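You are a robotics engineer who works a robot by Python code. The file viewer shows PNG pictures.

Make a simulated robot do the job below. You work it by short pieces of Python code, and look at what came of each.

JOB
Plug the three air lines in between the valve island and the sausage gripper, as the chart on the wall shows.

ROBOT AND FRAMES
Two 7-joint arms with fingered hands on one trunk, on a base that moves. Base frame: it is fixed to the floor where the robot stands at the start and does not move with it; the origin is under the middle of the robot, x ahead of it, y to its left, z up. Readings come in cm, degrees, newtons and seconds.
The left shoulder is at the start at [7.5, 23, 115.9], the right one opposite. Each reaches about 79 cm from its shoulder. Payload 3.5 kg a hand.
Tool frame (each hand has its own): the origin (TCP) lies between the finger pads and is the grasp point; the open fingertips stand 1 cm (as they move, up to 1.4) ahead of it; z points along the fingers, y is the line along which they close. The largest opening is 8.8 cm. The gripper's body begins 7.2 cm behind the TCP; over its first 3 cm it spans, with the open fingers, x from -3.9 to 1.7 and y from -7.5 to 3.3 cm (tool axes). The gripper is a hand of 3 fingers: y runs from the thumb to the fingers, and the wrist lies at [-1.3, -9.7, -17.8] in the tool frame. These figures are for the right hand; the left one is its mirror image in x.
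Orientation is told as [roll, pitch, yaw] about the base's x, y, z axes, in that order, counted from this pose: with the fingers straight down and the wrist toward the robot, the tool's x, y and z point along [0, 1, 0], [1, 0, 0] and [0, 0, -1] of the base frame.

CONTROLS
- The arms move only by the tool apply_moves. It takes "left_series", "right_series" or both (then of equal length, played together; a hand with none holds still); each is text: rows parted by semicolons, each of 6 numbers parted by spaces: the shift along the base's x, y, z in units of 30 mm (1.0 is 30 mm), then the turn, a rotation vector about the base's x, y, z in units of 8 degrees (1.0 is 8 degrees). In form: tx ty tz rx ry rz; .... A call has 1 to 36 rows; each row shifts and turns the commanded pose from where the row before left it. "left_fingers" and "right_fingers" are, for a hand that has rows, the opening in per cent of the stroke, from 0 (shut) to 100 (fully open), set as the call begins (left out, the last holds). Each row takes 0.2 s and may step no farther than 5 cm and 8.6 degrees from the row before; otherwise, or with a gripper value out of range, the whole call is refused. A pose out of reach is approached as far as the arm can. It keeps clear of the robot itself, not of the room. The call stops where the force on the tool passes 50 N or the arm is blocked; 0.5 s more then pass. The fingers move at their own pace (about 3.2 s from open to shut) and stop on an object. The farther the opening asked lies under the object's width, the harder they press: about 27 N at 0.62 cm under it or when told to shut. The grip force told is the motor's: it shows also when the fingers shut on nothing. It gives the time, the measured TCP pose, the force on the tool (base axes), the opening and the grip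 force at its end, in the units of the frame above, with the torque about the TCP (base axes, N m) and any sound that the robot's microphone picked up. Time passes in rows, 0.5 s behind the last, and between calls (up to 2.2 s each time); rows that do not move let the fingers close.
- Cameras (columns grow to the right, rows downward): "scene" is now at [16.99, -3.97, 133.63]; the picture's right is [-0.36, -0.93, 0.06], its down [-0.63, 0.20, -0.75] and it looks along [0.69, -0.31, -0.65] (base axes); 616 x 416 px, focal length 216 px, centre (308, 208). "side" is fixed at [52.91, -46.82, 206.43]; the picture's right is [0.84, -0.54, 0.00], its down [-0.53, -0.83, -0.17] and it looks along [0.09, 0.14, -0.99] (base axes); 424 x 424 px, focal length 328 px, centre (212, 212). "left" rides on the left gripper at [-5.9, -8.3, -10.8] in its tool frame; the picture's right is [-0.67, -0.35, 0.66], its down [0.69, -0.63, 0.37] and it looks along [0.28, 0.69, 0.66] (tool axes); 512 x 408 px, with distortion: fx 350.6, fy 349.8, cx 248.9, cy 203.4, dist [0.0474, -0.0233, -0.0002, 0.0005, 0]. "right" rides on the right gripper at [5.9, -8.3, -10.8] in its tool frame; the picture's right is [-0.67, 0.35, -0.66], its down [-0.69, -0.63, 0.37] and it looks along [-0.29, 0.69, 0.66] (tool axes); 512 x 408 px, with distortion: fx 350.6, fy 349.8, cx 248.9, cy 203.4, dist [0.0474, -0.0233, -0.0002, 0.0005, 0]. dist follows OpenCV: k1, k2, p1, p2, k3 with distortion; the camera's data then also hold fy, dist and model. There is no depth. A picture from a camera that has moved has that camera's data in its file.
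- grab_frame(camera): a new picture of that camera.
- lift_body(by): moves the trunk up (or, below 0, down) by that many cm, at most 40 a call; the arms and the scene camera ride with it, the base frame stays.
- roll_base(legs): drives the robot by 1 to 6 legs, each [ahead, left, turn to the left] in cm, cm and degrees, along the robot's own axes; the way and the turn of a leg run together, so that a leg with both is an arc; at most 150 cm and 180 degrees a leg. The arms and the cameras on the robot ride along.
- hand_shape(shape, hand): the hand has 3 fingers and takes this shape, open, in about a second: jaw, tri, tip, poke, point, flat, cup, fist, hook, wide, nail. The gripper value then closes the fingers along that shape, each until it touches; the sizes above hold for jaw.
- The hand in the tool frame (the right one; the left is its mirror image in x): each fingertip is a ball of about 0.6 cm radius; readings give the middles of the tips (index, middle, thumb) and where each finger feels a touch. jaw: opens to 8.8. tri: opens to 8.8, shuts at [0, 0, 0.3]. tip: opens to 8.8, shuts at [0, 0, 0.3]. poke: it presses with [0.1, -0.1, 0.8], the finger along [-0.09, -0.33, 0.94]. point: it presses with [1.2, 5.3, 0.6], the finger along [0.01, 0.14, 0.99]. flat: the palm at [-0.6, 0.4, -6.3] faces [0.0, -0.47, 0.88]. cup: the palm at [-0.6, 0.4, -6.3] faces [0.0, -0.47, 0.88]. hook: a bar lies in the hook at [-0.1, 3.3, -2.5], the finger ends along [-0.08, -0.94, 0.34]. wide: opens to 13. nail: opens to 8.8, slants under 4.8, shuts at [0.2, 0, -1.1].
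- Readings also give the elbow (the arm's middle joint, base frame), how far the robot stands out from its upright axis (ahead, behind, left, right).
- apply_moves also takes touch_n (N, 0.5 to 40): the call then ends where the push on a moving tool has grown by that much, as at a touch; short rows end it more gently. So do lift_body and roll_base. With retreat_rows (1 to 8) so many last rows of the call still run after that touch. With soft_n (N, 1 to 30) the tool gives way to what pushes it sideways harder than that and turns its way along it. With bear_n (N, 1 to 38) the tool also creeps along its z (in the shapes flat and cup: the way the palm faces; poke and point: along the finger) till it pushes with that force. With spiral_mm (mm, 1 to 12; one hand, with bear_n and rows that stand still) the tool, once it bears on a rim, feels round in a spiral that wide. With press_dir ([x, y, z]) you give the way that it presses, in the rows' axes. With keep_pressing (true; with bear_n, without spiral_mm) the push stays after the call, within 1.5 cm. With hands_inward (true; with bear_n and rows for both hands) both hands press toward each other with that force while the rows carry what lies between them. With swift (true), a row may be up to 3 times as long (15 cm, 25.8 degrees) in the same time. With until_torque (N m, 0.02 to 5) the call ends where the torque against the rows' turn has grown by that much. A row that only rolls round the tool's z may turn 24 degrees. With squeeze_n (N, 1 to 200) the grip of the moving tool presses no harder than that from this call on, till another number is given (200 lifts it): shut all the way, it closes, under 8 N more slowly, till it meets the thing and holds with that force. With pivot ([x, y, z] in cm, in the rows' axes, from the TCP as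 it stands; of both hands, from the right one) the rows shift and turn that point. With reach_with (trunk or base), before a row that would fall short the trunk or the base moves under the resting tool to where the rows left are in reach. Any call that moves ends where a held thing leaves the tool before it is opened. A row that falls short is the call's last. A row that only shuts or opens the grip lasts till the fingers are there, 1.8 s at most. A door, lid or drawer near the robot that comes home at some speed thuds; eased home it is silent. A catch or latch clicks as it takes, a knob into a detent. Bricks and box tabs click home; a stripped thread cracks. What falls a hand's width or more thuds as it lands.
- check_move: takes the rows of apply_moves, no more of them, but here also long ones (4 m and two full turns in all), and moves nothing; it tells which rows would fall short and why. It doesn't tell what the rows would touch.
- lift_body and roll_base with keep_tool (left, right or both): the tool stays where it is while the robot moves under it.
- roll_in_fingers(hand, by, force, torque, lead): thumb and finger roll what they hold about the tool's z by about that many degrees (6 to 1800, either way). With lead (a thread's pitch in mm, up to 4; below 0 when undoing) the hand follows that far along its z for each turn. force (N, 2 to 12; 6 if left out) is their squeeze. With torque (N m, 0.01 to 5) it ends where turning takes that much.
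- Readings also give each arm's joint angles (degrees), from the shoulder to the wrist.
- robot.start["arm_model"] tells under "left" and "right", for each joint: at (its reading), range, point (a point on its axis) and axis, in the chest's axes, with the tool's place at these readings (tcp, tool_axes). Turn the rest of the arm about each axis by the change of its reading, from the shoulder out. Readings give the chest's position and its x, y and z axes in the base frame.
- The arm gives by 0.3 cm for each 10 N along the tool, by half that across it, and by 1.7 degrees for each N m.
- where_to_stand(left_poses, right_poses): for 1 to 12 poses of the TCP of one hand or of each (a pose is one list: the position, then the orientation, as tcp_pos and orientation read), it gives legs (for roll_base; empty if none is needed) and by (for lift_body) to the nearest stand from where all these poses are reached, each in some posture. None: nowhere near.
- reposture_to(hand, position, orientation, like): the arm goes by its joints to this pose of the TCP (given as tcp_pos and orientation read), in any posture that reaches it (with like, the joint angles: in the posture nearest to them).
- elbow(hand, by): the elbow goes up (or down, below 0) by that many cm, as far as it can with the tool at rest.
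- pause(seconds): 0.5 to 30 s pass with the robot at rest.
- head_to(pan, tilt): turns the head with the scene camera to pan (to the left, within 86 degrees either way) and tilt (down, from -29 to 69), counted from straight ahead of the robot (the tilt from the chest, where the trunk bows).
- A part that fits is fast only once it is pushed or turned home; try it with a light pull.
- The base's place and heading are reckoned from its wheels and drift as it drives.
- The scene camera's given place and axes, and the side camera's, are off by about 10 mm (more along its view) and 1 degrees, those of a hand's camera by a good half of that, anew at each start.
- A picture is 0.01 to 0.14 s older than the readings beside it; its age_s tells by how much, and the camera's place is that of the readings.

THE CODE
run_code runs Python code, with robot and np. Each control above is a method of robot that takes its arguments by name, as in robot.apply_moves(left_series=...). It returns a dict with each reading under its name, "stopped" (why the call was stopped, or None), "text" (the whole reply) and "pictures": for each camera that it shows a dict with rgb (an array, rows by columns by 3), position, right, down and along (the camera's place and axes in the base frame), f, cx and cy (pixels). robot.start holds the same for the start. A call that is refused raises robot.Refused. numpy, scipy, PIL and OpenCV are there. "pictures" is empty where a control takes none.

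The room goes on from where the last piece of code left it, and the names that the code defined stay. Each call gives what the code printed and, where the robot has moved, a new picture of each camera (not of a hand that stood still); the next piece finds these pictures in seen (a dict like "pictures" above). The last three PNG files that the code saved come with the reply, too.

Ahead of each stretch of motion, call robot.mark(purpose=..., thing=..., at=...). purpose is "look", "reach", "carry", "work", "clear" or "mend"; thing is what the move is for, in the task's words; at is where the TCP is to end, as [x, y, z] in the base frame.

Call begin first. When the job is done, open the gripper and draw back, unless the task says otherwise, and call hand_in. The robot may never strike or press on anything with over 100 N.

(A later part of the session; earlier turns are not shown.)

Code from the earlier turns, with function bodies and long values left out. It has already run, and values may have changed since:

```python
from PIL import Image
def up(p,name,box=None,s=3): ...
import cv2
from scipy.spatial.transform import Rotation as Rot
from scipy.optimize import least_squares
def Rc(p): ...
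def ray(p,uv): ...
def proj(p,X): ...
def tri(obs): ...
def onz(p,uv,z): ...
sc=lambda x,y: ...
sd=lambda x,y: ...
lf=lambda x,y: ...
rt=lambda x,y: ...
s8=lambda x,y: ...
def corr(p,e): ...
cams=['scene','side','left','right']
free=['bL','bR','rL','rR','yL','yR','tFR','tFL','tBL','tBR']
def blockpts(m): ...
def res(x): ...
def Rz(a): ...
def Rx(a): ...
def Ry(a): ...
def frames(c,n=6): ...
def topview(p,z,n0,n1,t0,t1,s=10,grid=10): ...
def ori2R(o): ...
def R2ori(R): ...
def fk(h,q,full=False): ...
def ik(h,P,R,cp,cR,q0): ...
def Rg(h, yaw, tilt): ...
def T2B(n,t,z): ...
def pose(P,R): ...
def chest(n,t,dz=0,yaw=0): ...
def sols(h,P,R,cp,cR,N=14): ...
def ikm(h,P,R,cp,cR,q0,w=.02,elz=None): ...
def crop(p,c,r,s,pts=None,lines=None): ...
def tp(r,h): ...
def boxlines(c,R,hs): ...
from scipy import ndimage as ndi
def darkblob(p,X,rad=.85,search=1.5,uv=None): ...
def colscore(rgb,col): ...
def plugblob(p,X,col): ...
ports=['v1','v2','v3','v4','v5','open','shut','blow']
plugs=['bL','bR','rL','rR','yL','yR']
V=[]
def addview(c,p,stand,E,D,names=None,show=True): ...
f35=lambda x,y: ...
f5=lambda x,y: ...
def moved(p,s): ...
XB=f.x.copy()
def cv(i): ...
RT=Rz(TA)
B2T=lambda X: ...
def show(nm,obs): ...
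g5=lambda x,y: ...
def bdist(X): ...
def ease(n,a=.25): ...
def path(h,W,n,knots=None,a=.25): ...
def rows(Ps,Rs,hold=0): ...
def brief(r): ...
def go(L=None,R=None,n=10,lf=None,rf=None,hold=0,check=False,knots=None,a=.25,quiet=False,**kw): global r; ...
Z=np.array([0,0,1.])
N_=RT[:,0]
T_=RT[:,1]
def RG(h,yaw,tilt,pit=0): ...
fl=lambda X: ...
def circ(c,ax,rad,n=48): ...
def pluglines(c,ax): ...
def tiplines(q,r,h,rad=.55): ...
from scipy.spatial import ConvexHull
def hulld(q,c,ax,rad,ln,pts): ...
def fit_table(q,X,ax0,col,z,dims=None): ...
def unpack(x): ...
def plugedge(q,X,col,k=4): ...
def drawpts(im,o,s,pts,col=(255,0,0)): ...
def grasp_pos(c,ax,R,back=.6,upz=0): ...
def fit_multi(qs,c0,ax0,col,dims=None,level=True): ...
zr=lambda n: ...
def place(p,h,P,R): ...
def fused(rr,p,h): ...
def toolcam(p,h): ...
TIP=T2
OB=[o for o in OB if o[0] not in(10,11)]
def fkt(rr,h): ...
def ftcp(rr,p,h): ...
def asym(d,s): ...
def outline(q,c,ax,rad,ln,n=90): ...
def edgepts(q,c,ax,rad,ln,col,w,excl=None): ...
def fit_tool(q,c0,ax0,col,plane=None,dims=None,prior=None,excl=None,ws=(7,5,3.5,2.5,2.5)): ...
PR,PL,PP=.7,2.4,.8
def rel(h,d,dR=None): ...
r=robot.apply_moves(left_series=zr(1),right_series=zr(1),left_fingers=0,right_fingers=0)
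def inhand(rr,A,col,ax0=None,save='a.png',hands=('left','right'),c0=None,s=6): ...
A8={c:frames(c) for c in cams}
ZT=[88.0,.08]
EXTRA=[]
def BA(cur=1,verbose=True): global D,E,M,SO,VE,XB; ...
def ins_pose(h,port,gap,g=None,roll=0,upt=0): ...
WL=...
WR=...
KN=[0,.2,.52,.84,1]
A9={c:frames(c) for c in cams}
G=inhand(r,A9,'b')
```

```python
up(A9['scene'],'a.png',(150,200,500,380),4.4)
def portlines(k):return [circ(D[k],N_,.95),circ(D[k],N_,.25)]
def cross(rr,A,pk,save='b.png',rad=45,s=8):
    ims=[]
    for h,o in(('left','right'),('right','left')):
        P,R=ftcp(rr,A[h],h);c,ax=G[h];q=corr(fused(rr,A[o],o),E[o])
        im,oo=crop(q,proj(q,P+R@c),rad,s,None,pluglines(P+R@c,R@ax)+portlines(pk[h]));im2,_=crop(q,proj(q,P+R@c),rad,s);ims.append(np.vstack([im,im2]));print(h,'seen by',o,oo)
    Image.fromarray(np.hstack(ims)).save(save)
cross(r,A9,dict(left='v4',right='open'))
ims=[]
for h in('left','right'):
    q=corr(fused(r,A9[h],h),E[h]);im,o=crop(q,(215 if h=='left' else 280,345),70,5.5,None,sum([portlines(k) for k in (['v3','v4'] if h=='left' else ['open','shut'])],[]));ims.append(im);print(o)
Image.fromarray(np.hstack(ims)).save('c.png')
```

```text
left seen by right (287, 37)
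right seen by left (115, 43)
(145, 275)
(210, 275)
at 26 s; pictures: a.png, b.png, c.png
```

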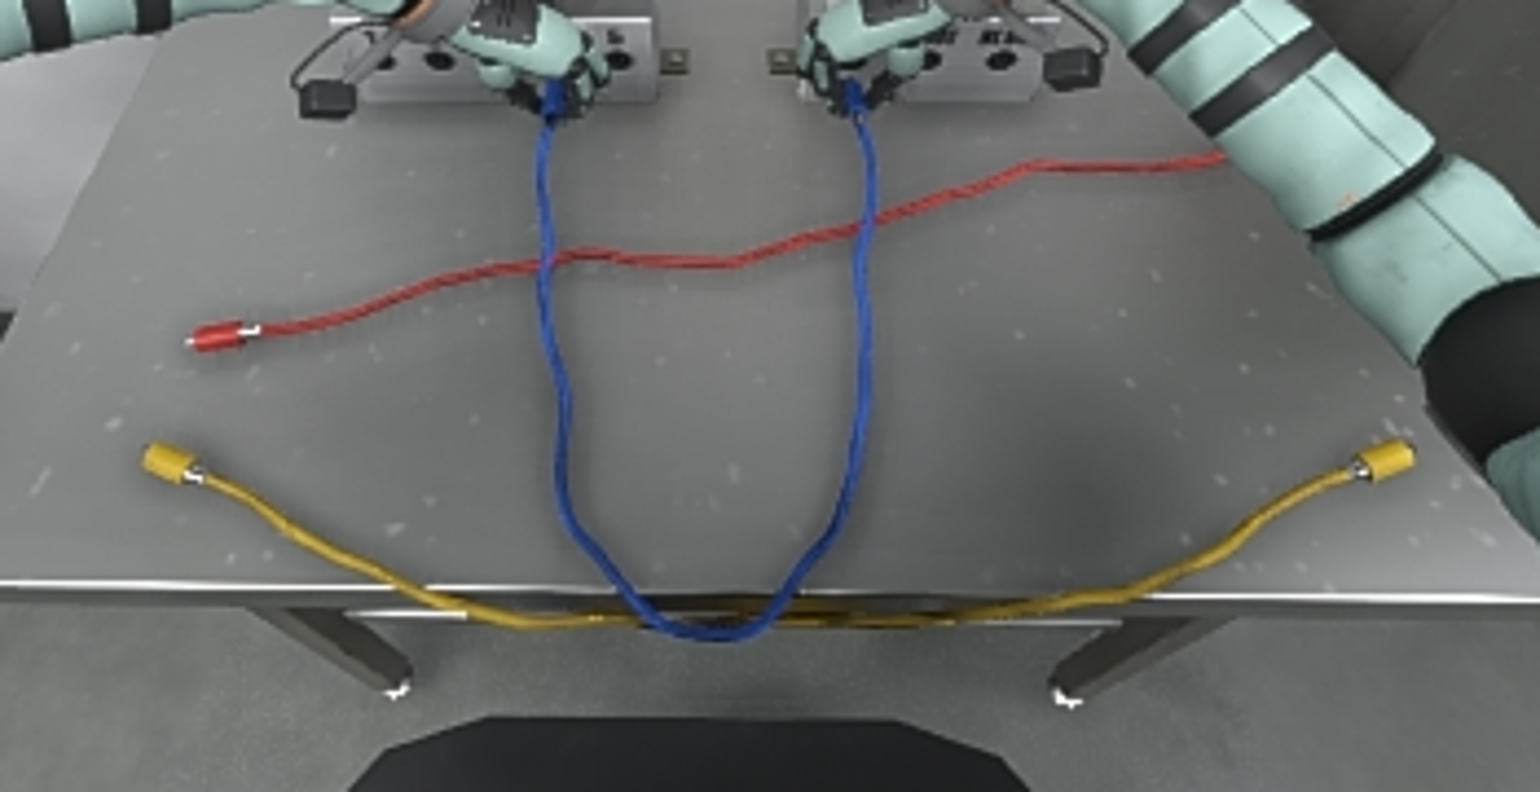

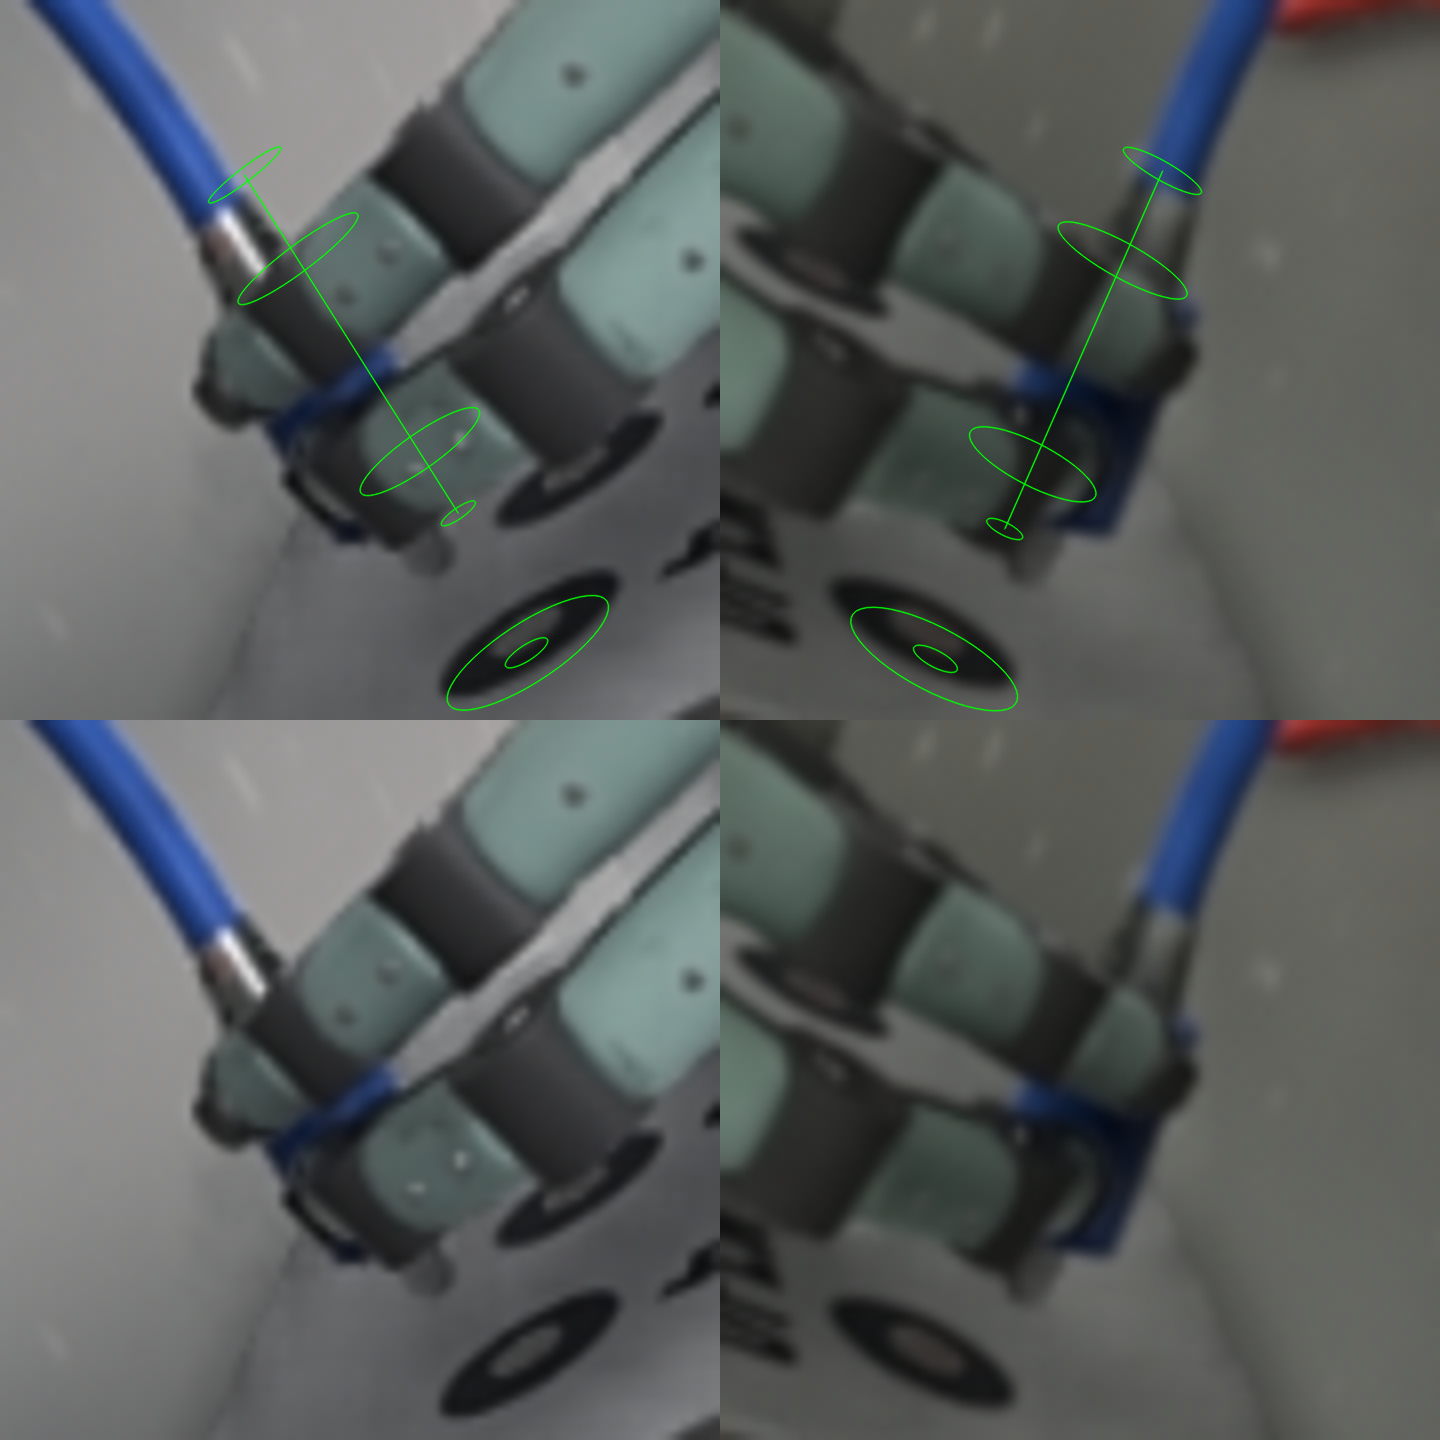

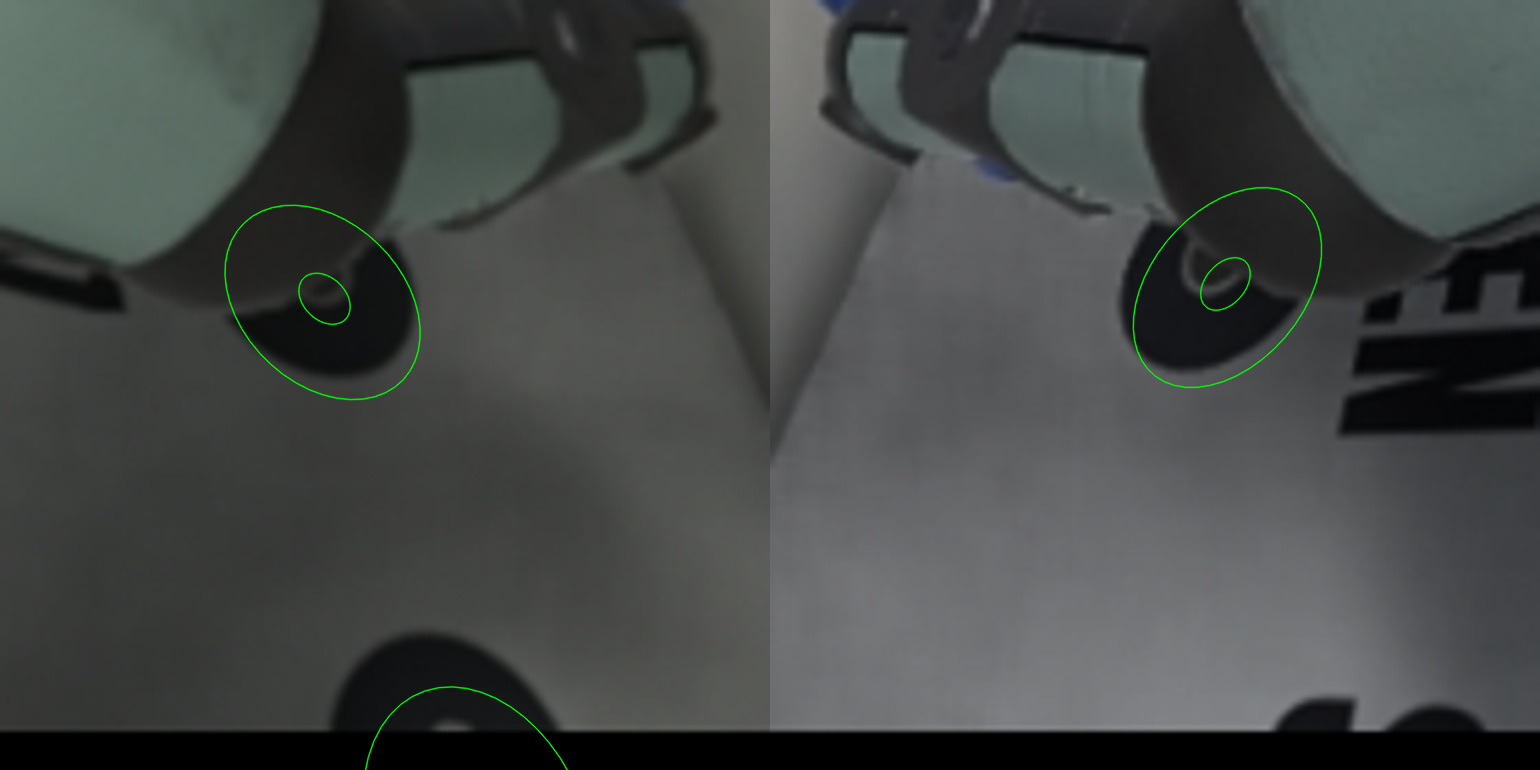

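```python
DR=.95
def fit_disc(q,X,ws=(9,5,3,2),rad=None,excl=None):
    g=cv2.GaussianBlur(q['rgb'].astype(np.float32).mean(2),(0,0),.6);x=np.array([0,0,DR]);th=np.linspace(0,2*np.pi,72,endpoint=False)[:,None]
    def ring(x,t=th):return proj(q,X+T_*x[0]+Z*x[1]+(x[2] if rad is None else rad)*(T_*np.cos(t)+Z*np.sin(t)))
    def dist(x,pts):
        eq=ConvexHull(ring(x,np.linspace(0,2*np.pi,180,endpoint=False)[:,None])).equations;return (pts@eq[:,:2].T+eq[:,2]).max(1)
    H,W=g.shape
    for w in ws:
        p=ring(x);tg=np.roll(p,-1,0)-np.roll(p,1,0);nr=np.c_[tg[:,1],-tg[:,0]];nr/=np.linalg.norm(nr,axis=1)[:,None]
        if ((p-p.mean(0))*nr).sum()<0:nr=-nr
        ts=np.arange(-w-1,w+1.01,.1);c=[]
        for a,b in zip(p,nr):
            u=a+ts[:,None]*b-.5;v=ndi.map_coordinates(g,[u[:,1],u[:,0]],order=1,mode='nearest');d=ndi.gaussian_filter1d(v,4,order=1,mode='nearest')*10;i=np.argmax(d);pt=a+ts[i]*b
            if 8<i<len(ts)-9 and d[i]>5 and 3<pt[0]<W-3 and 3<pt[1]<H-3 and not(excl and excl(pt)):c.append((*pt,d[i],v[:i].min()))
        c=np.array(c);c=c[(c[:,2]>.6*np.percentile(c[:,2],85))&(c[:,3]<np.percentile(c[:,3],20)+10)];pts=c[:,:2]
        x=least_squares(dist,x,args=(pts,),loss='cauchy',f_scale=w/6).x
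    Xc=X+T_*x[0]+Z*x[1];return proj(q,Xc),x,pts,np.mean(abs(dist(x,pts))<.4)
QF={h:fused(r,A9[h],h) for h in('left','right')};U={};ims=[]
for h,k in(('left','v4'),('left','v3'),('left','open'),('right','open'),('right','v4'),('right','v3')):
    q=corr(QF[h],E[h]);u,x,pts,g=fit_disc(q,D[k]-N_*.17,rad=None if k!='v3' else .95,ws=(6,4,3,2));U[h,k]=u;print(h,k,u,x,len(pts),g)
    im,o=crop(q,u,30,8,None,[circ(D[k]-N_*.17+T_*x[0]+Z*x[1],N_,rr_) for rr_ in(x[2],.25)]);drawpts(im,o,8,pts);ims.append(im)
Image.fromarray(np.vstack([np.hstack(ims[:3]),np.hstack(ims[3:])])).save('a.png')
ims=[]
for h,c in(('right',(330,88)),('left',(163,92))):
    im,o=crop(A9[h],c,32,12);print(o);ims.append((255*(im/255.)**.65).astype(np.uint8))
Image.fromarray(np.hstack(ims)).save('b.png')
```

```text
left v4 [200.96 323.36] [-0.19  0.21  1.05] 33 1.0
left v3 [227.92 414.59] [-0.33  0.2   0.95] 28 0.6071428571428571
left open [140.53 122.05] [-0.17  0.17  1.03] 62 1.0
right open [292.46 321.46] [0.15 0.06 1.06] 35 1.0
right v4 [352.93 116.3 ] [0.02 0.11 1.04] 63 1.0
right v3 [358.52  96.34] [-0.1   0.06  0.95] 54 0.7222222222222222
(298, 56)
(131, 60)
at 26 s; pictures: a.png, b.png
```

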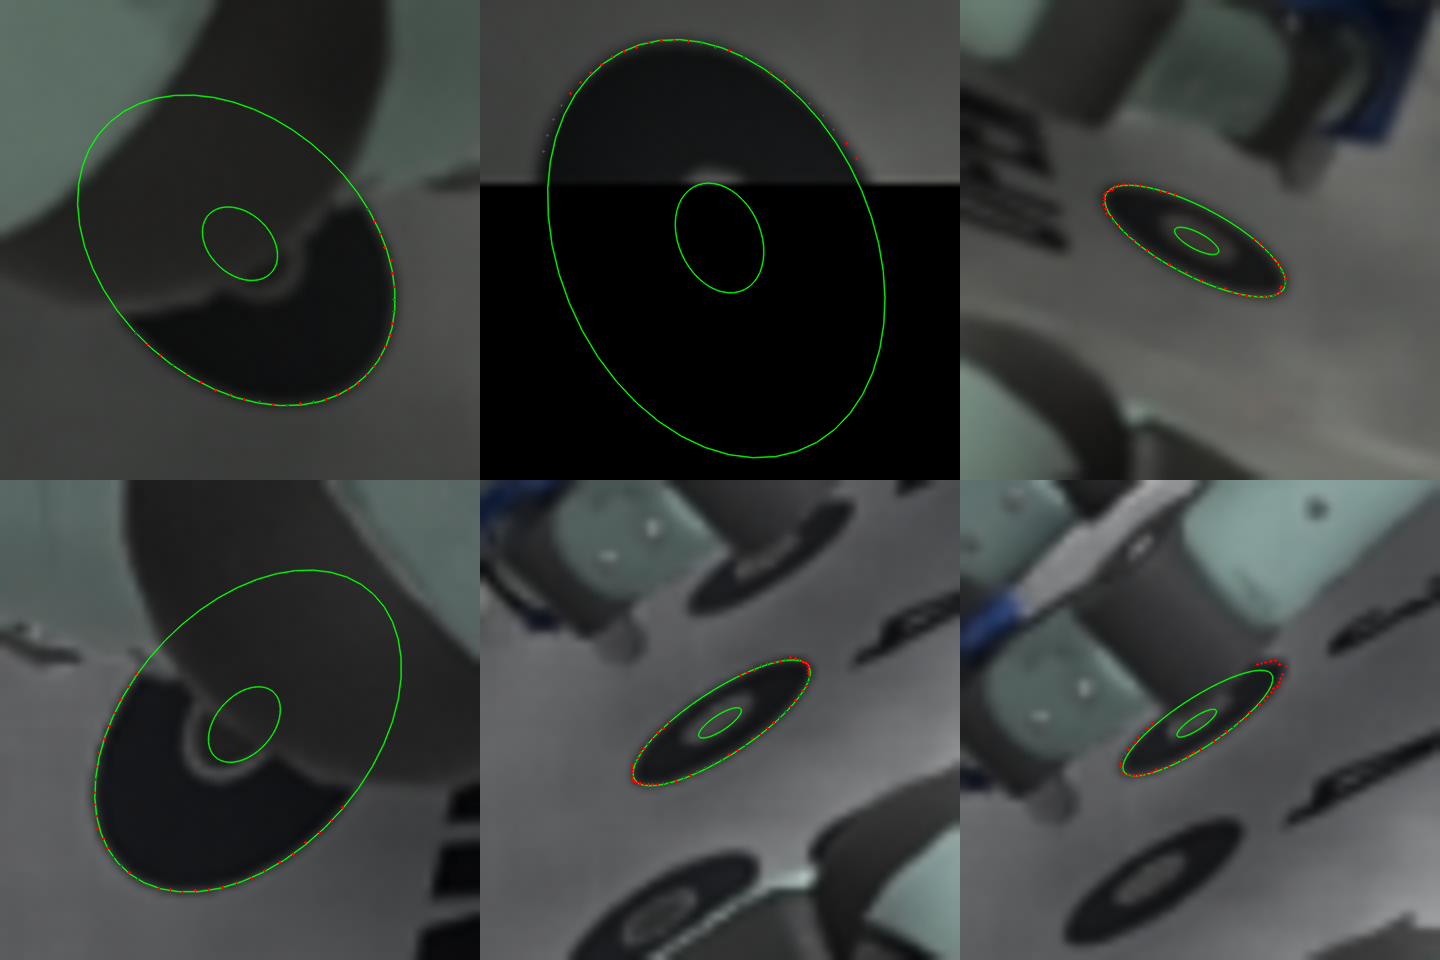

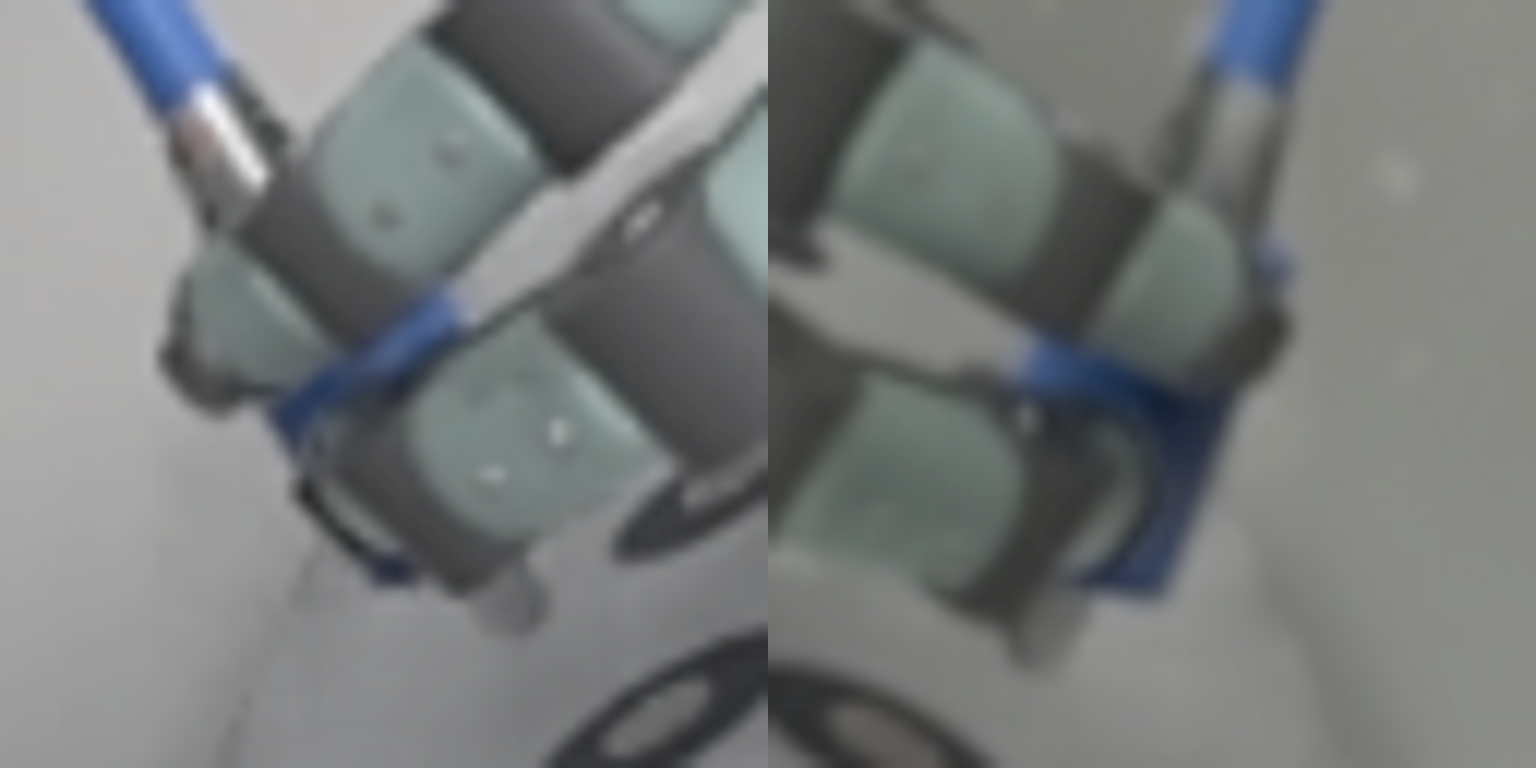

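```python
DR=1.05
def addports(rr,A,lst,sg=.3):
    idx={}
    for h,k in lst:
        p=fused(rr,A[h],h)
        if h not in idx:V.append((h,p,CUR));idx[h]=len(V)-1
        u,x,pts,g=fit_disc(corr(p,E[h]),D[k]-N_*NOFF,rad=DR,ws=(6,4,3,2));print(h,k,u,x,len(pts),round(g,2))
        if g>.8:OB.append((idx[h],k,u,sg))
    return idx
CUR=1;NOFF=.17
IX=addports(r,A9,(('left','v4'),('left','v3'),('left','open'),('right','open'),('right','v4'),('right','v3'),('right','v5')))
NOFF=0
BA();print(VE[-2:])
```

```text
left v4 [201.03 323.46] [-0.19  0.2   1.05] 33 1.0
left v3 [228.65 417.68] [-0.21  0.21  1.05] 25 1.0
left open [140.54 122.01] [-0.18  0.17  1.05] 63 0.9
right open [292.27 321.75] [0.13 0.05 1.05] 36 1.0
right v4 [352.93 116.29] [0.02 0.11 1.05] 63 1.0
right v3 [359.03  95.77] [-0.02  0.1   1.05] 53 0.96
right v5 [345.52 141.18] [0.04 0.11 1.05] 60 0.83
cost 41.89250251647716 448 max 2.1675979247548383
scene [ 0.76  0.19  0.26  0.02 -0.92  0.15] [0.18 0.18 0.11 0.14 0.14 0.1 ]
side [ 0.37 -0.12 -0.93 -0.03  0.63  0.12] [0.53 0.48 0.27 0.24 0.26 0.18]
left [ 0.2   0.13 -0.52  0.29  0.44  0.32] [0.06 0.06 0.09 0.13 0.11 0.11]
right [-0.36  0.34 -0.46  0.02  0.3   0.08] [0.05 0.07 0.11 0.14 0.1  0.11]
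[ 88.15   4.7    8.78  69.75  -5.8   13.44   4.2   10.85  76.72 -34.98  13.43   5.2    8.37   4.7    8.76] 
 [0.09 0.05 0.08 0.07 0.06 0.13 0.01 0.04 0.07 0.05 0.15 0.02 0.04 0.05 0.08]
[[-0.01  0.24  0.42]
 [ 0.   -0.   -0.  ]]
v1 [ 66.49 -13.46  92.86]
v2 [ 66.49 -17.66  92.86]
v3 [ 66.49 -21.86  92.86]
v4 [ 66.49 -26.07  92.86]
v5 [ 66.49 -30.27  92.86]
open [ 66.49 -46.66  92.85]
shut [ 66.48 -51.87  92.85]
blow [ 66.48 -57.07  92.85]
bL [78.71  0.29 88.85]
bR [ 78.03 -69.25  88.85]
rL [47.83 -6.96 88.85]
rR [ 62.07 -75.12  88.85]
yL [40.37 -4.73 88.85]
yR [ 40.35 -74.38  88.85]
[[ 0.05  0.04 -0.01 -0.04  0.01 -0.03]
 [ 0.01  0.04 -0.02 -0.01  0.   -0.01]]
at 26 s; pictures: none, as the robot has not moved
```

```python
PP=.95
def truetool(i):
    h,p,s=V[i];q=cv(i);t=toolcam(p,h);R=Rc(q)@np.linalg.inv(Rc(t));return q['position']-R@t['position'],R
def stereo_plug(h,IX,col,ferr,tip,rr):
    o='right' if h=='left' else 'left';P,R=truetool(IX[h]);qo=cv(IX[o]);q=toolcam(V[IX[h]][1],h);c0,a0=G[h]
    def pr(c,ax):
        e1=proj(qo,P+R@(c-ax*(PL/2+1)))-ferr;e2=proj(qo,P+R@(c+ax*(PL/2+PP-.22)))-tip
        d=(tip-ferr)/np.linalg.norm(tip-ferr);n=np.array([-d[1],d[0]])
        return [e1@n*2,e2@n*2,e1@d*.1,e2@d*.1,ax[1]/.04*.4]
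    c,ax,rad,g,pts=fit_tool(q,c0,a0,col,dims=(PR,PL),prior=pr,ws=(4,3,2.5,2.5))
    print(h,'c',c,'ax',ax.round(3).tolist(),'good',round(g,2),len(pts),np.array(pr(c,ax)),'tip',c+ax*(PL/2+PP))
    for t in rr.get(h+'_touch',[]):
        if t is not None:v=np.array(t)-c;print('   touch ax',round(v@ax,2),'rad',round(np.linalg.norm(v-ax*(v@ax)),2),(v-ax*(v@ax)))
    im,oo=crop(q,proj(q,c),60,6,None,pluglines(c,ax));drawpts(im,oo,6,pts);im2,_=crop(qo,proj(qo,P+R@c),45,8,None,pluglines(P+R@c,R@ax))
    return (c,ax),(P,R),np.vstack([im,im2])
ims=[];TT={}
for h,k,fe,ti in(('left','v4',(298+197/12,56+92/12),(298+510/12,56+600/12)),('right','open',(131+(1250-768)/12,60+75/12),(131+(1046-768)/12,60+634/12))):
    g,TT[h],im=stereo_plug(h,IX,'b',np.array(fe),np.array(ti),r);G[h]=g;ims.append(im);P,R=TT[h]
    print('  tip',B2T(P+R@(g[0]+g[1]*(PL/2+PP))),'port',B2T(D[k]),'axis',B2T(R@g[1]).round(3).tolist(),'tcp',B2T(P))
Image.fromarray(np.hstack(ims)).save('a.png')
```

```text
left c [0.55 0.14 0.5 ] ax [0.983, 0.046, 0.179] good 0.64 25 [-0.06 -0.07 -0.02 -0.08  0.46] tip [2.67 0.23 0.89]
   touch ax -0.99 rad 0.69 [-0.02  0.69 -0.08]
   touch ax 0.38 rad 0.57 [ 0.    0.55 -0.16]
   touch ax -0.63 rad 0.79 [ 0.05 -0.79 -0.05]
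  tip [ 65.23 -26.23  92.49] port [ 66.49 -26.07  92.86] axis [0.999, -0.042, 0.007] tcp [ 62.44 -26.    92.87]
right c [-0.42 -0.19  0.83] ax [-0.98, 0.106, 0.17] good 0.48 23 [ 0.06  0.13  0.03 -0.02  1.06] tip [-2.53  0.04  1.2 ]
   touch ax -1.1 rad 0.67 [ 0.02  0.62 -0.25]
   touch ax 0.45 rad 0.63 [-0.02  0.48 -0.41]
   touch ax -0.47 rad 0.83 [-0.14 -0.74 -0.35]
  tip [ 65.27 -46.27  92.28] port [ 66.49 -46.66  92.85] axis [0.992, 0.099, -0.076] tcp [ 62.64 -46.29  93.23]
at 26 s; pictures: a.png
```

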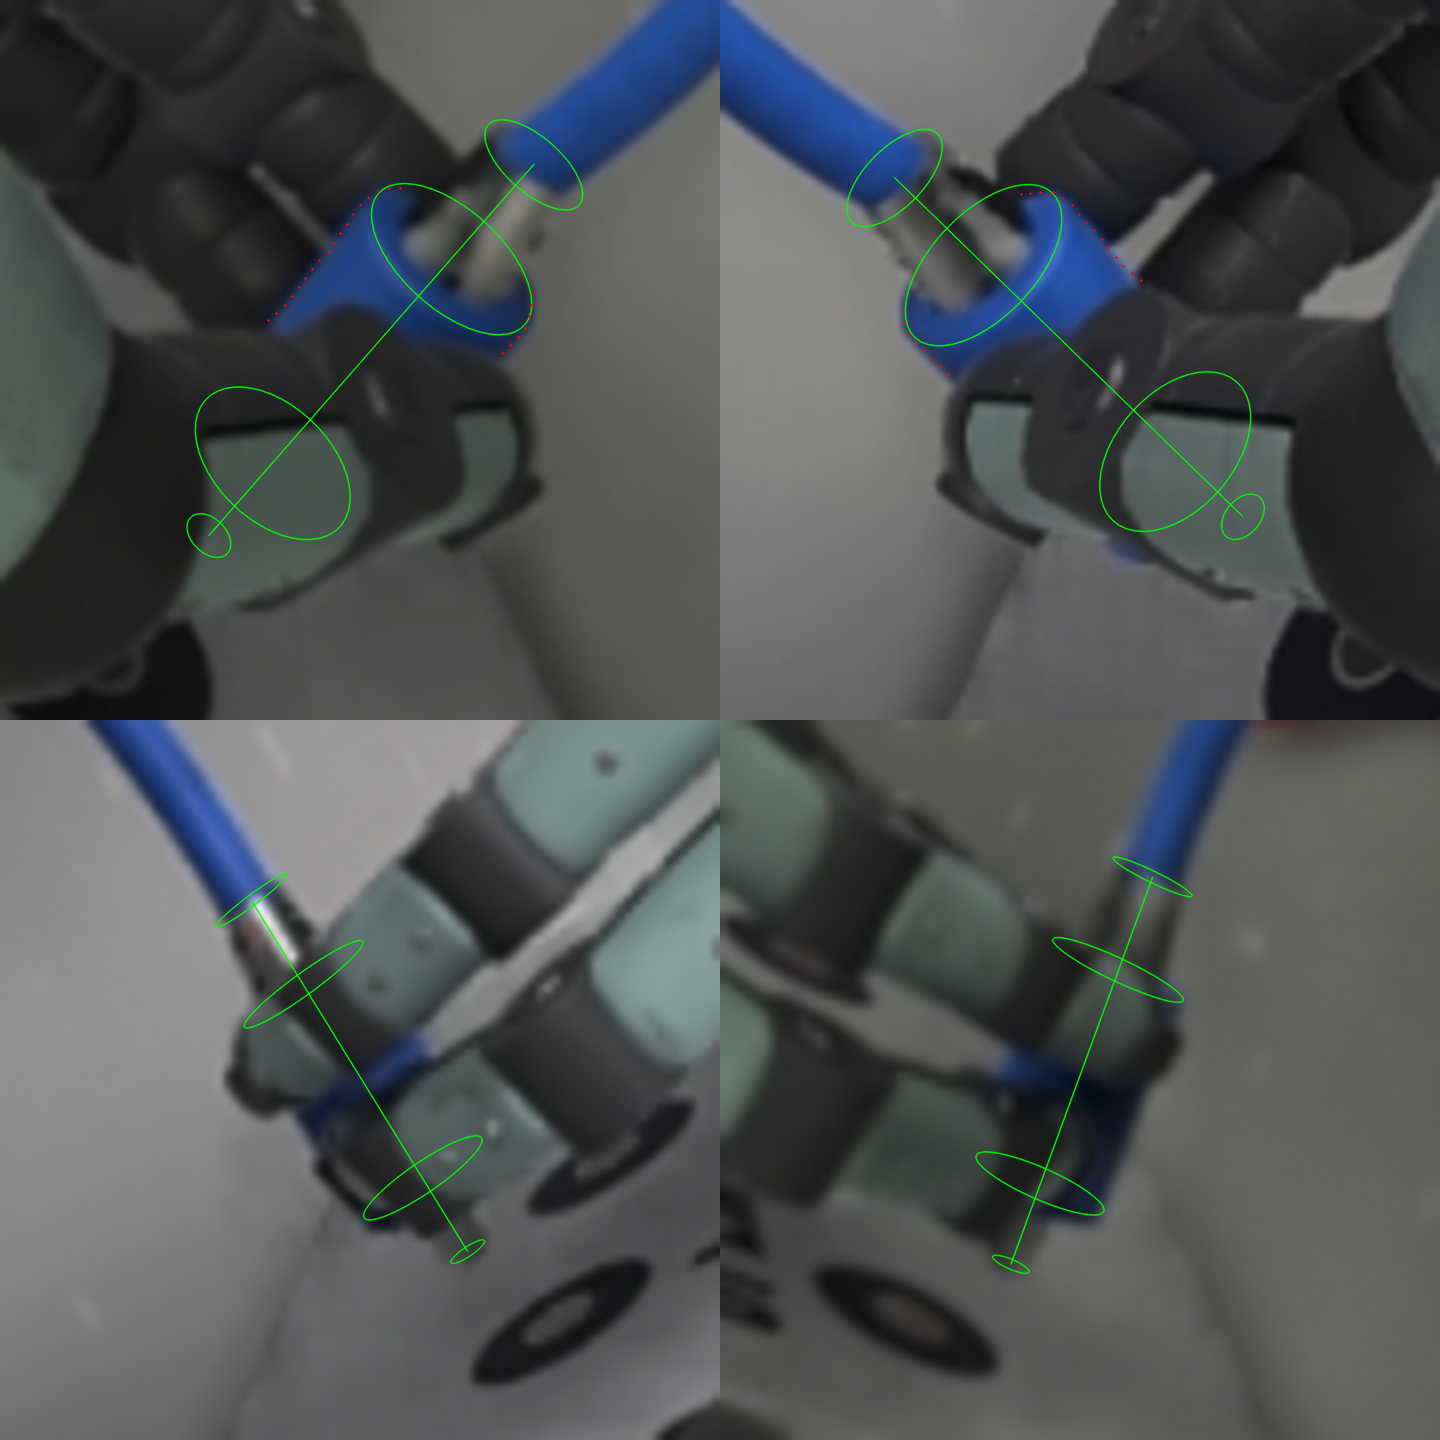

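```python
def stereo_plug(h,IX,col,ferr,tip,rr,dims=None,yp=.04):
    o='right' if h=='left' else 'left';P,R=truetool(IX[h]);qo=cv(IX[o]);q=toolcam(V[IX[h]][1],h);c0,a0=G[h]
    def pr(c,ax):
        e1=proj(qo,P+R@(c-ax*(PL/2+1)))-ferr;e2=proj(qo,P+R@(c+ax*(PL/2+PP-.22)))-tip
        d=(tip-ferr)/np.linalg.norm(tip-ferr);n=np.array([-d[1],d[0]])
        return [e1@n*2,e2@n*2,e1@d*.1,e2@d*.1,ax[1]/yp*.4]
    c,ax,rad,g,pts=fit_tool(q,c0,a0,col,dims=dims,prior=pr,ws=(4,3,2.5,2.5))
    print(h,'c',c,'ax',ax.round(3).tolist(),'rad',round(rad,3),'good',round(g,2),len(pts),np.array(pr(c,ax)),'tip',c+ax*(PL/2+PP))
    for t in rr.get(h+'_touch',[]):
        if t is not None:v=np.array(t)-c;print('   touch ax',round(v@ax,2),'rad',round(np.linalg.norm(v-ax*(v@ax)),2),(v-ax*(v@ax)))
    im,oo=crop(q,proj(q,c),45,8,None,pluglines(c,ax));drawpts(im,oo,8,pts);im2,_=crop(qo,proj(qo,P+R@c),45,8,None,pluglines(P+R@c,R@ax))
    return (c,ax),(P,R),np.vstack([im,im2])
G=inhand(r,A9,'b')
ims=[];TT={}
for h,k,fe,ti in(('left','v4',(298+197/12,56+92/12),(298+510/12,56+600/12)),('right','open',(131+(1250-768)/12,60+75/12),(131+(1046-768)/12,60+634/12))):
    g,TT[h],im=stereo_plug(h,IX,'b',np.array(fe),np.array(ti),r);G[h]=g;ims.append(im);P,R=TT[h]
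    print('  tip',B2T(P+R@(g[0]+g[1]*(PL/2+PP))),'port',B2T(D[k]),'axis',B2T(R@g[1]).round(3).tolist(),'tcp',B2T(P))
Image.fromarray(np.hstack(ims)).save('a.png')
```

```text
left c [ 0.44 -0.16  0.18] ax [0.985, 0.009, 0.174] good 1.0 24 tip [ 2.55 -0.14  0.56]
right c [-0.35 -0.51  0.52] ax [-0.99, -0.006, 0.144] good 0.86 22 tip [-2.47 -0.53  0.83]
left c [0.66 0.1  0.54] ax [0.981, 0.01, 0.193] rad 0.73 good 0.96 24 [ 0.   -0.01  0.13  0.01  0.1 ] tip [2.77 0.12 0.96]
   touch ax -1.13 rad 0.69 [ 0.01  0.69 -0.07]
   touch ax 0.24 rad 0.62 [ 0.03  0.6  -0.18]
   touch ax -0.72 rad 0.78 [ 0.02 -0.77 -0.06]
  tip [ 65.34 -26.12  92.45] port [ 66.49 -26.07  92.86] axis [1.0, -0.006, -0.007] tcp [ 62.44 -26.    92.87]
right c [-0.57 -0.25  0.88] ax [-0.981, 0.035, 0.193] rad 0.734 good 0.88 24 [-0.01  0.03  0.25  0.08  0.35] tip [-2.68 -0.17  1.3 ]
   touch ax -1.3 rad 0.65 [-0.03  0.6  -0.24]
   touch ax 0.25 rad 0.73 [-0.06  0.58 -0.43]
   touch ax -0.58 rad 0.81 [-0.1  -0.71 -0.37]
  tip [ 65.43 -46.48  92.19] port [ 66.49 -46.66  92.85] axis [0.995, 0.028, -0.099] tcp [ 62.64 -46.29  93.23]
at 26 s; pictures: a.png
```

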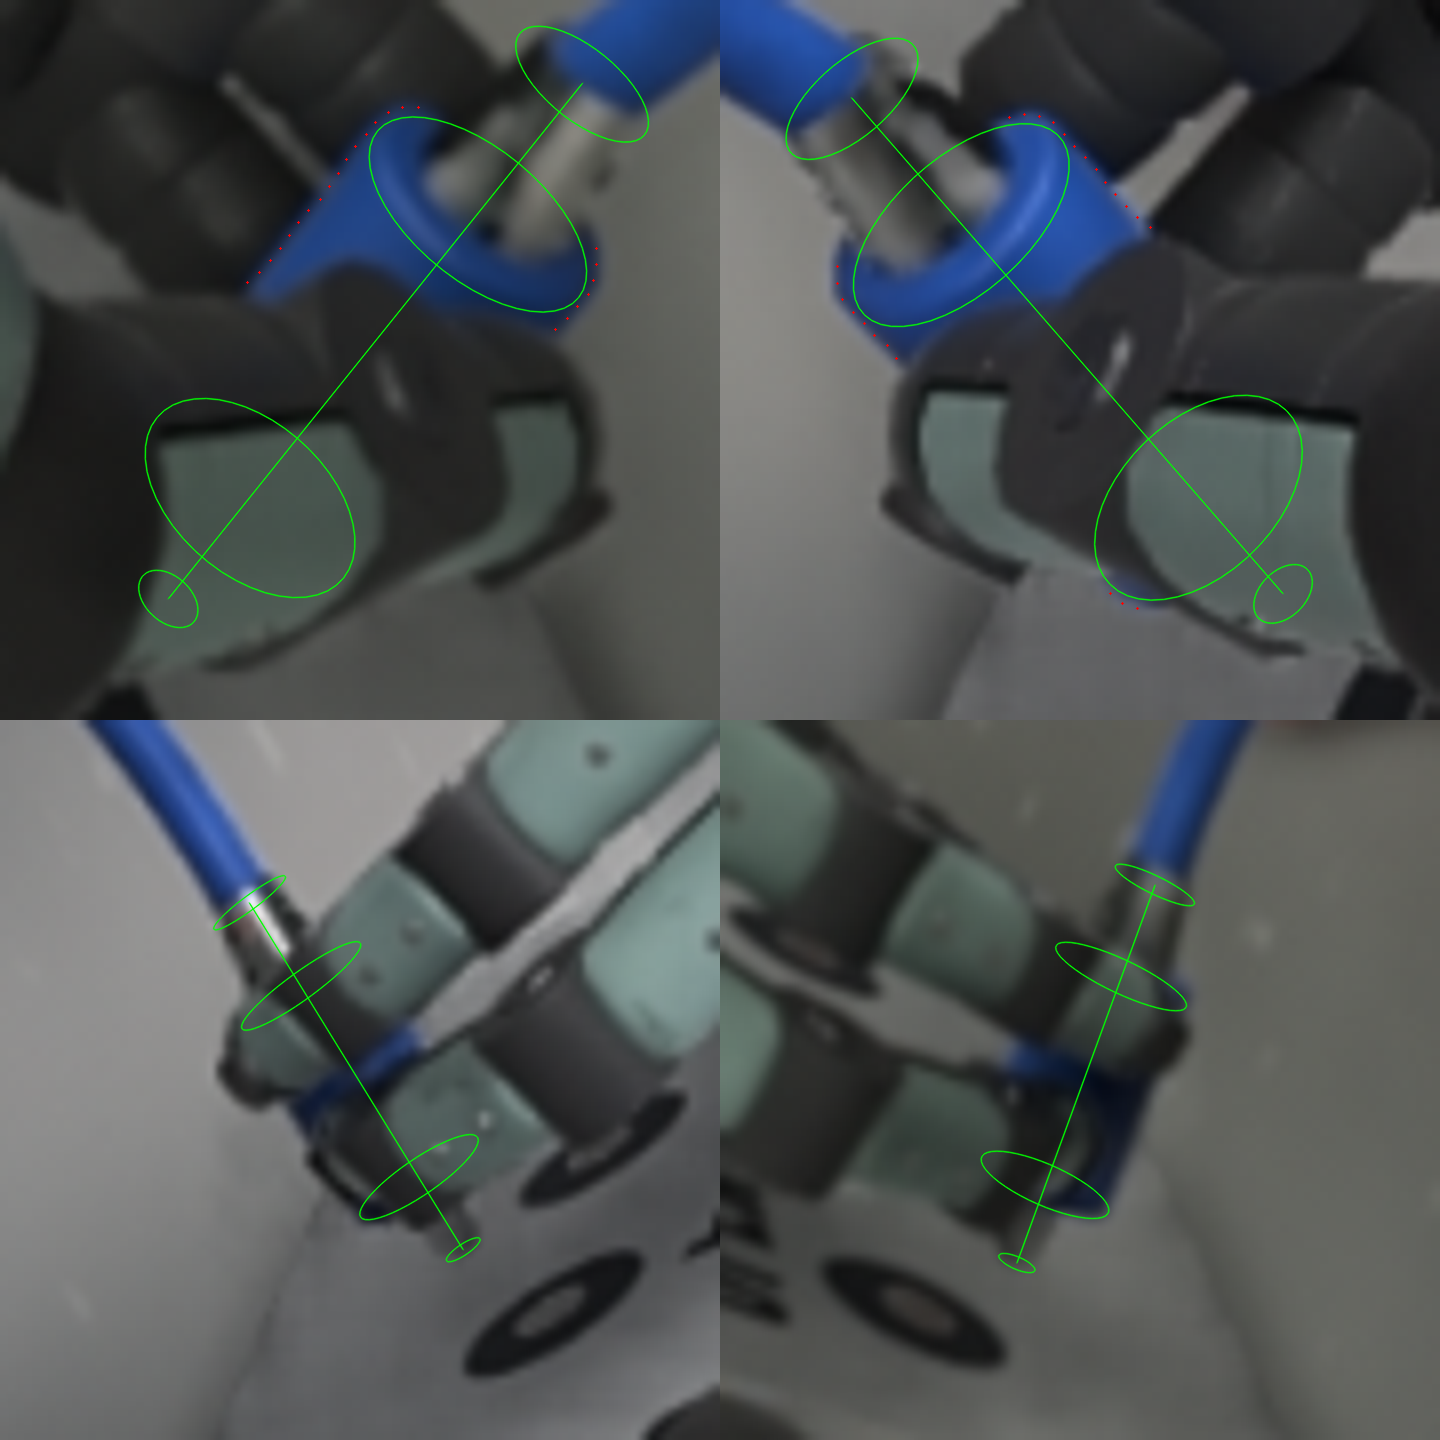

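```python
PR,PL,PP=.73,2.5,.9
def aim(h,target):
    # target for the true tool pose -> waypoint relative to the reading
    P,R=tp(r,h);Pt,Rt=TT[h];return [(P+target[0]-Pt,Rot.from_matrix(target[1]@np.linalg.inv(Rt)).as_matrix()@R)]
WL=aim('left',ins_pose('left','v4',.3));WR=aim('right',ins_pose('right','open',.3))
robot.mark(purpose='carry',thing='blue air line plugs to port 4 and OPEN',at=fl(WR[-1][0]))
go(WL,WR,n=4)
r10=r;A10={c:frames(c) for c in cams}
def localize(rr,A,lst):
    # refine both tool poses from port discs, with the fused readings as prior
    out={}
    for h in('left','right'):
        P,R=ftcp(rr,A[h],h);t=toolcam(A[h],h);q=corr(place(A[h],h,P,R),E[h]);obs=[]
        for hh,k in lst:
            if hh!=h:continue
            try:u,x,pts,g=fit_disc(q,D[k],rad=DR,ws=(4,3,2))
            except Exception as e:print(h,k,'fail');continue
            print(h,k,x[:2],len(pts),round(g,2))
            if g>.75 and len(pts)>=20:obs.append((D[k],u))
        def f(x):
            R2=Rot.from_rotvec(np.radians(x[3:])).as_matrix()@R
            return np.concatenate([x/np.array([.08]*3+[.15]*3)]+[(proj(t,(X-P-x[:3])@R2)-u)/.4 for X,u in obs])
        x=least_squares(f,np.zeros(6)).x;print('  corr',B2T(x[:3]),B2T(x[3:]));out[h]=(P+x[:3],Rot.from_rotvec(np.radians(x[3:])).as_matrix()@R)
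    return out
def wcam(A,h):return corr(place(A[h],h,*TT[h]),E[h])
def overlay(A,pk,save='a.png',gam=.7):
    cols=[]
    for h,o in(('left','right'),('right','left')):
        if h not in pk:continue
        P,R=TT[h];c,ax=G[h];L=pluglines(P+R@c,R@ax)+[circ(D[pk[h]],N_,DR),circ(D[pk[h]],N_,.28)];row=[]
        for cam,rad,s,ln in((h,52,5,L),(o,32,8.125,L),(o,32,8.125,None)):
            q=dict(wcam(A,cam));q['rgb']=(255*(q['rgb']/255.)**gam).astype(np.uint8);im,oo=crop(q,proj(q,P+R@(c+ax*.4)),rad,s,None,ln);row.append(im)
        print(h,'cross origin',oo,'tip',B2T(P+R@(c+ax*(PL/2+PP))),'port',B2T(D[pk[h]]),'axis',B2T(R@ax).round(3).tolist());cols.append(np.hstack(row))
    Image.fromarray(np.vstack(cols)).save(save)
TT=localize(r,A10,(('left','v3'),('left','open'),('right','shut'),('right','v4'),('right','v5')))
overlay(A10,dict(left='v4',right='open'))
```

```text
stopped: None t 27.0 {'left_touch': [[-0.44, 0.72, 0.29], [0.94, 0.65, 0.35], [-0.04, -0.68, 0.27]], 'right_touch': [[0.55, 0.31, 0.52], [-0.95, 0.28, 0.51], [-0.04, -1.03, 0.44]], "left joints allow a turn about the tool's z of": [200.0, -20.0], "right joints allow a turn about the tool's z of": [120.0, -210.0]}
left T [ 63.29 -26.05  93.21] ori [ 11.2   -0.2  -89.25] F [0.09 0.39 0.5 ] tq [ 0.04 -0.02  0.01] w 0.62 26.7 
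    tips [[-0.52, 0.95, 0.31], [0.89, 1.06, 0.31], [0.07, -1.13, 0.18]] q [ 71.  50. -79.  86. 118. -46. -43.] el [ 41.   3. 119.]
right T [ 63.26 -46.4   93.67] ori [-11.1   -0.2   87.85] F [ 0.12 -0.34 -0.5 ] tq [ 0.01 -0.01  0.  ] w 0.27 27.3 
    tips [[0.5, 0.66, 0.39], [-0.9, 0.62, 0.25], [-0.01, -1.24, 0.23]] q [ 44.  30. -28.  86.  95. -90. -29.] el [ 37. -71. 105.]
left v3 [-0.13  0.06] 38 1.0
left open [-0.17  0.08] 57 0.95
  corr [ 0.01  0.12 -0.08] [0.05 0.01 0.02]
right shut [ 0.04 -0.  ] 10 1.0
right v4 [ 0.12 -0.01] 65 1.0
right v5 [ 0.1  -0.01] 72 1.0
  corr [ 0.03 -0.02 -0.02] [-0.02  0.   -0.03]
left cross origin (295, 55) tip [ 66.24 -26.05  92.74] port [ 66.49 -26.07  92.86] axis [1.0, 0.003, 0.002]
right cross origin (127, 60) tip [ 66.17 -46.67  92.87] port [ 66.49 -46.66  92.85] axis [1.0, -0.001, 0.0]
at 27 s; pictures: scene, right, left, side, a.png
```

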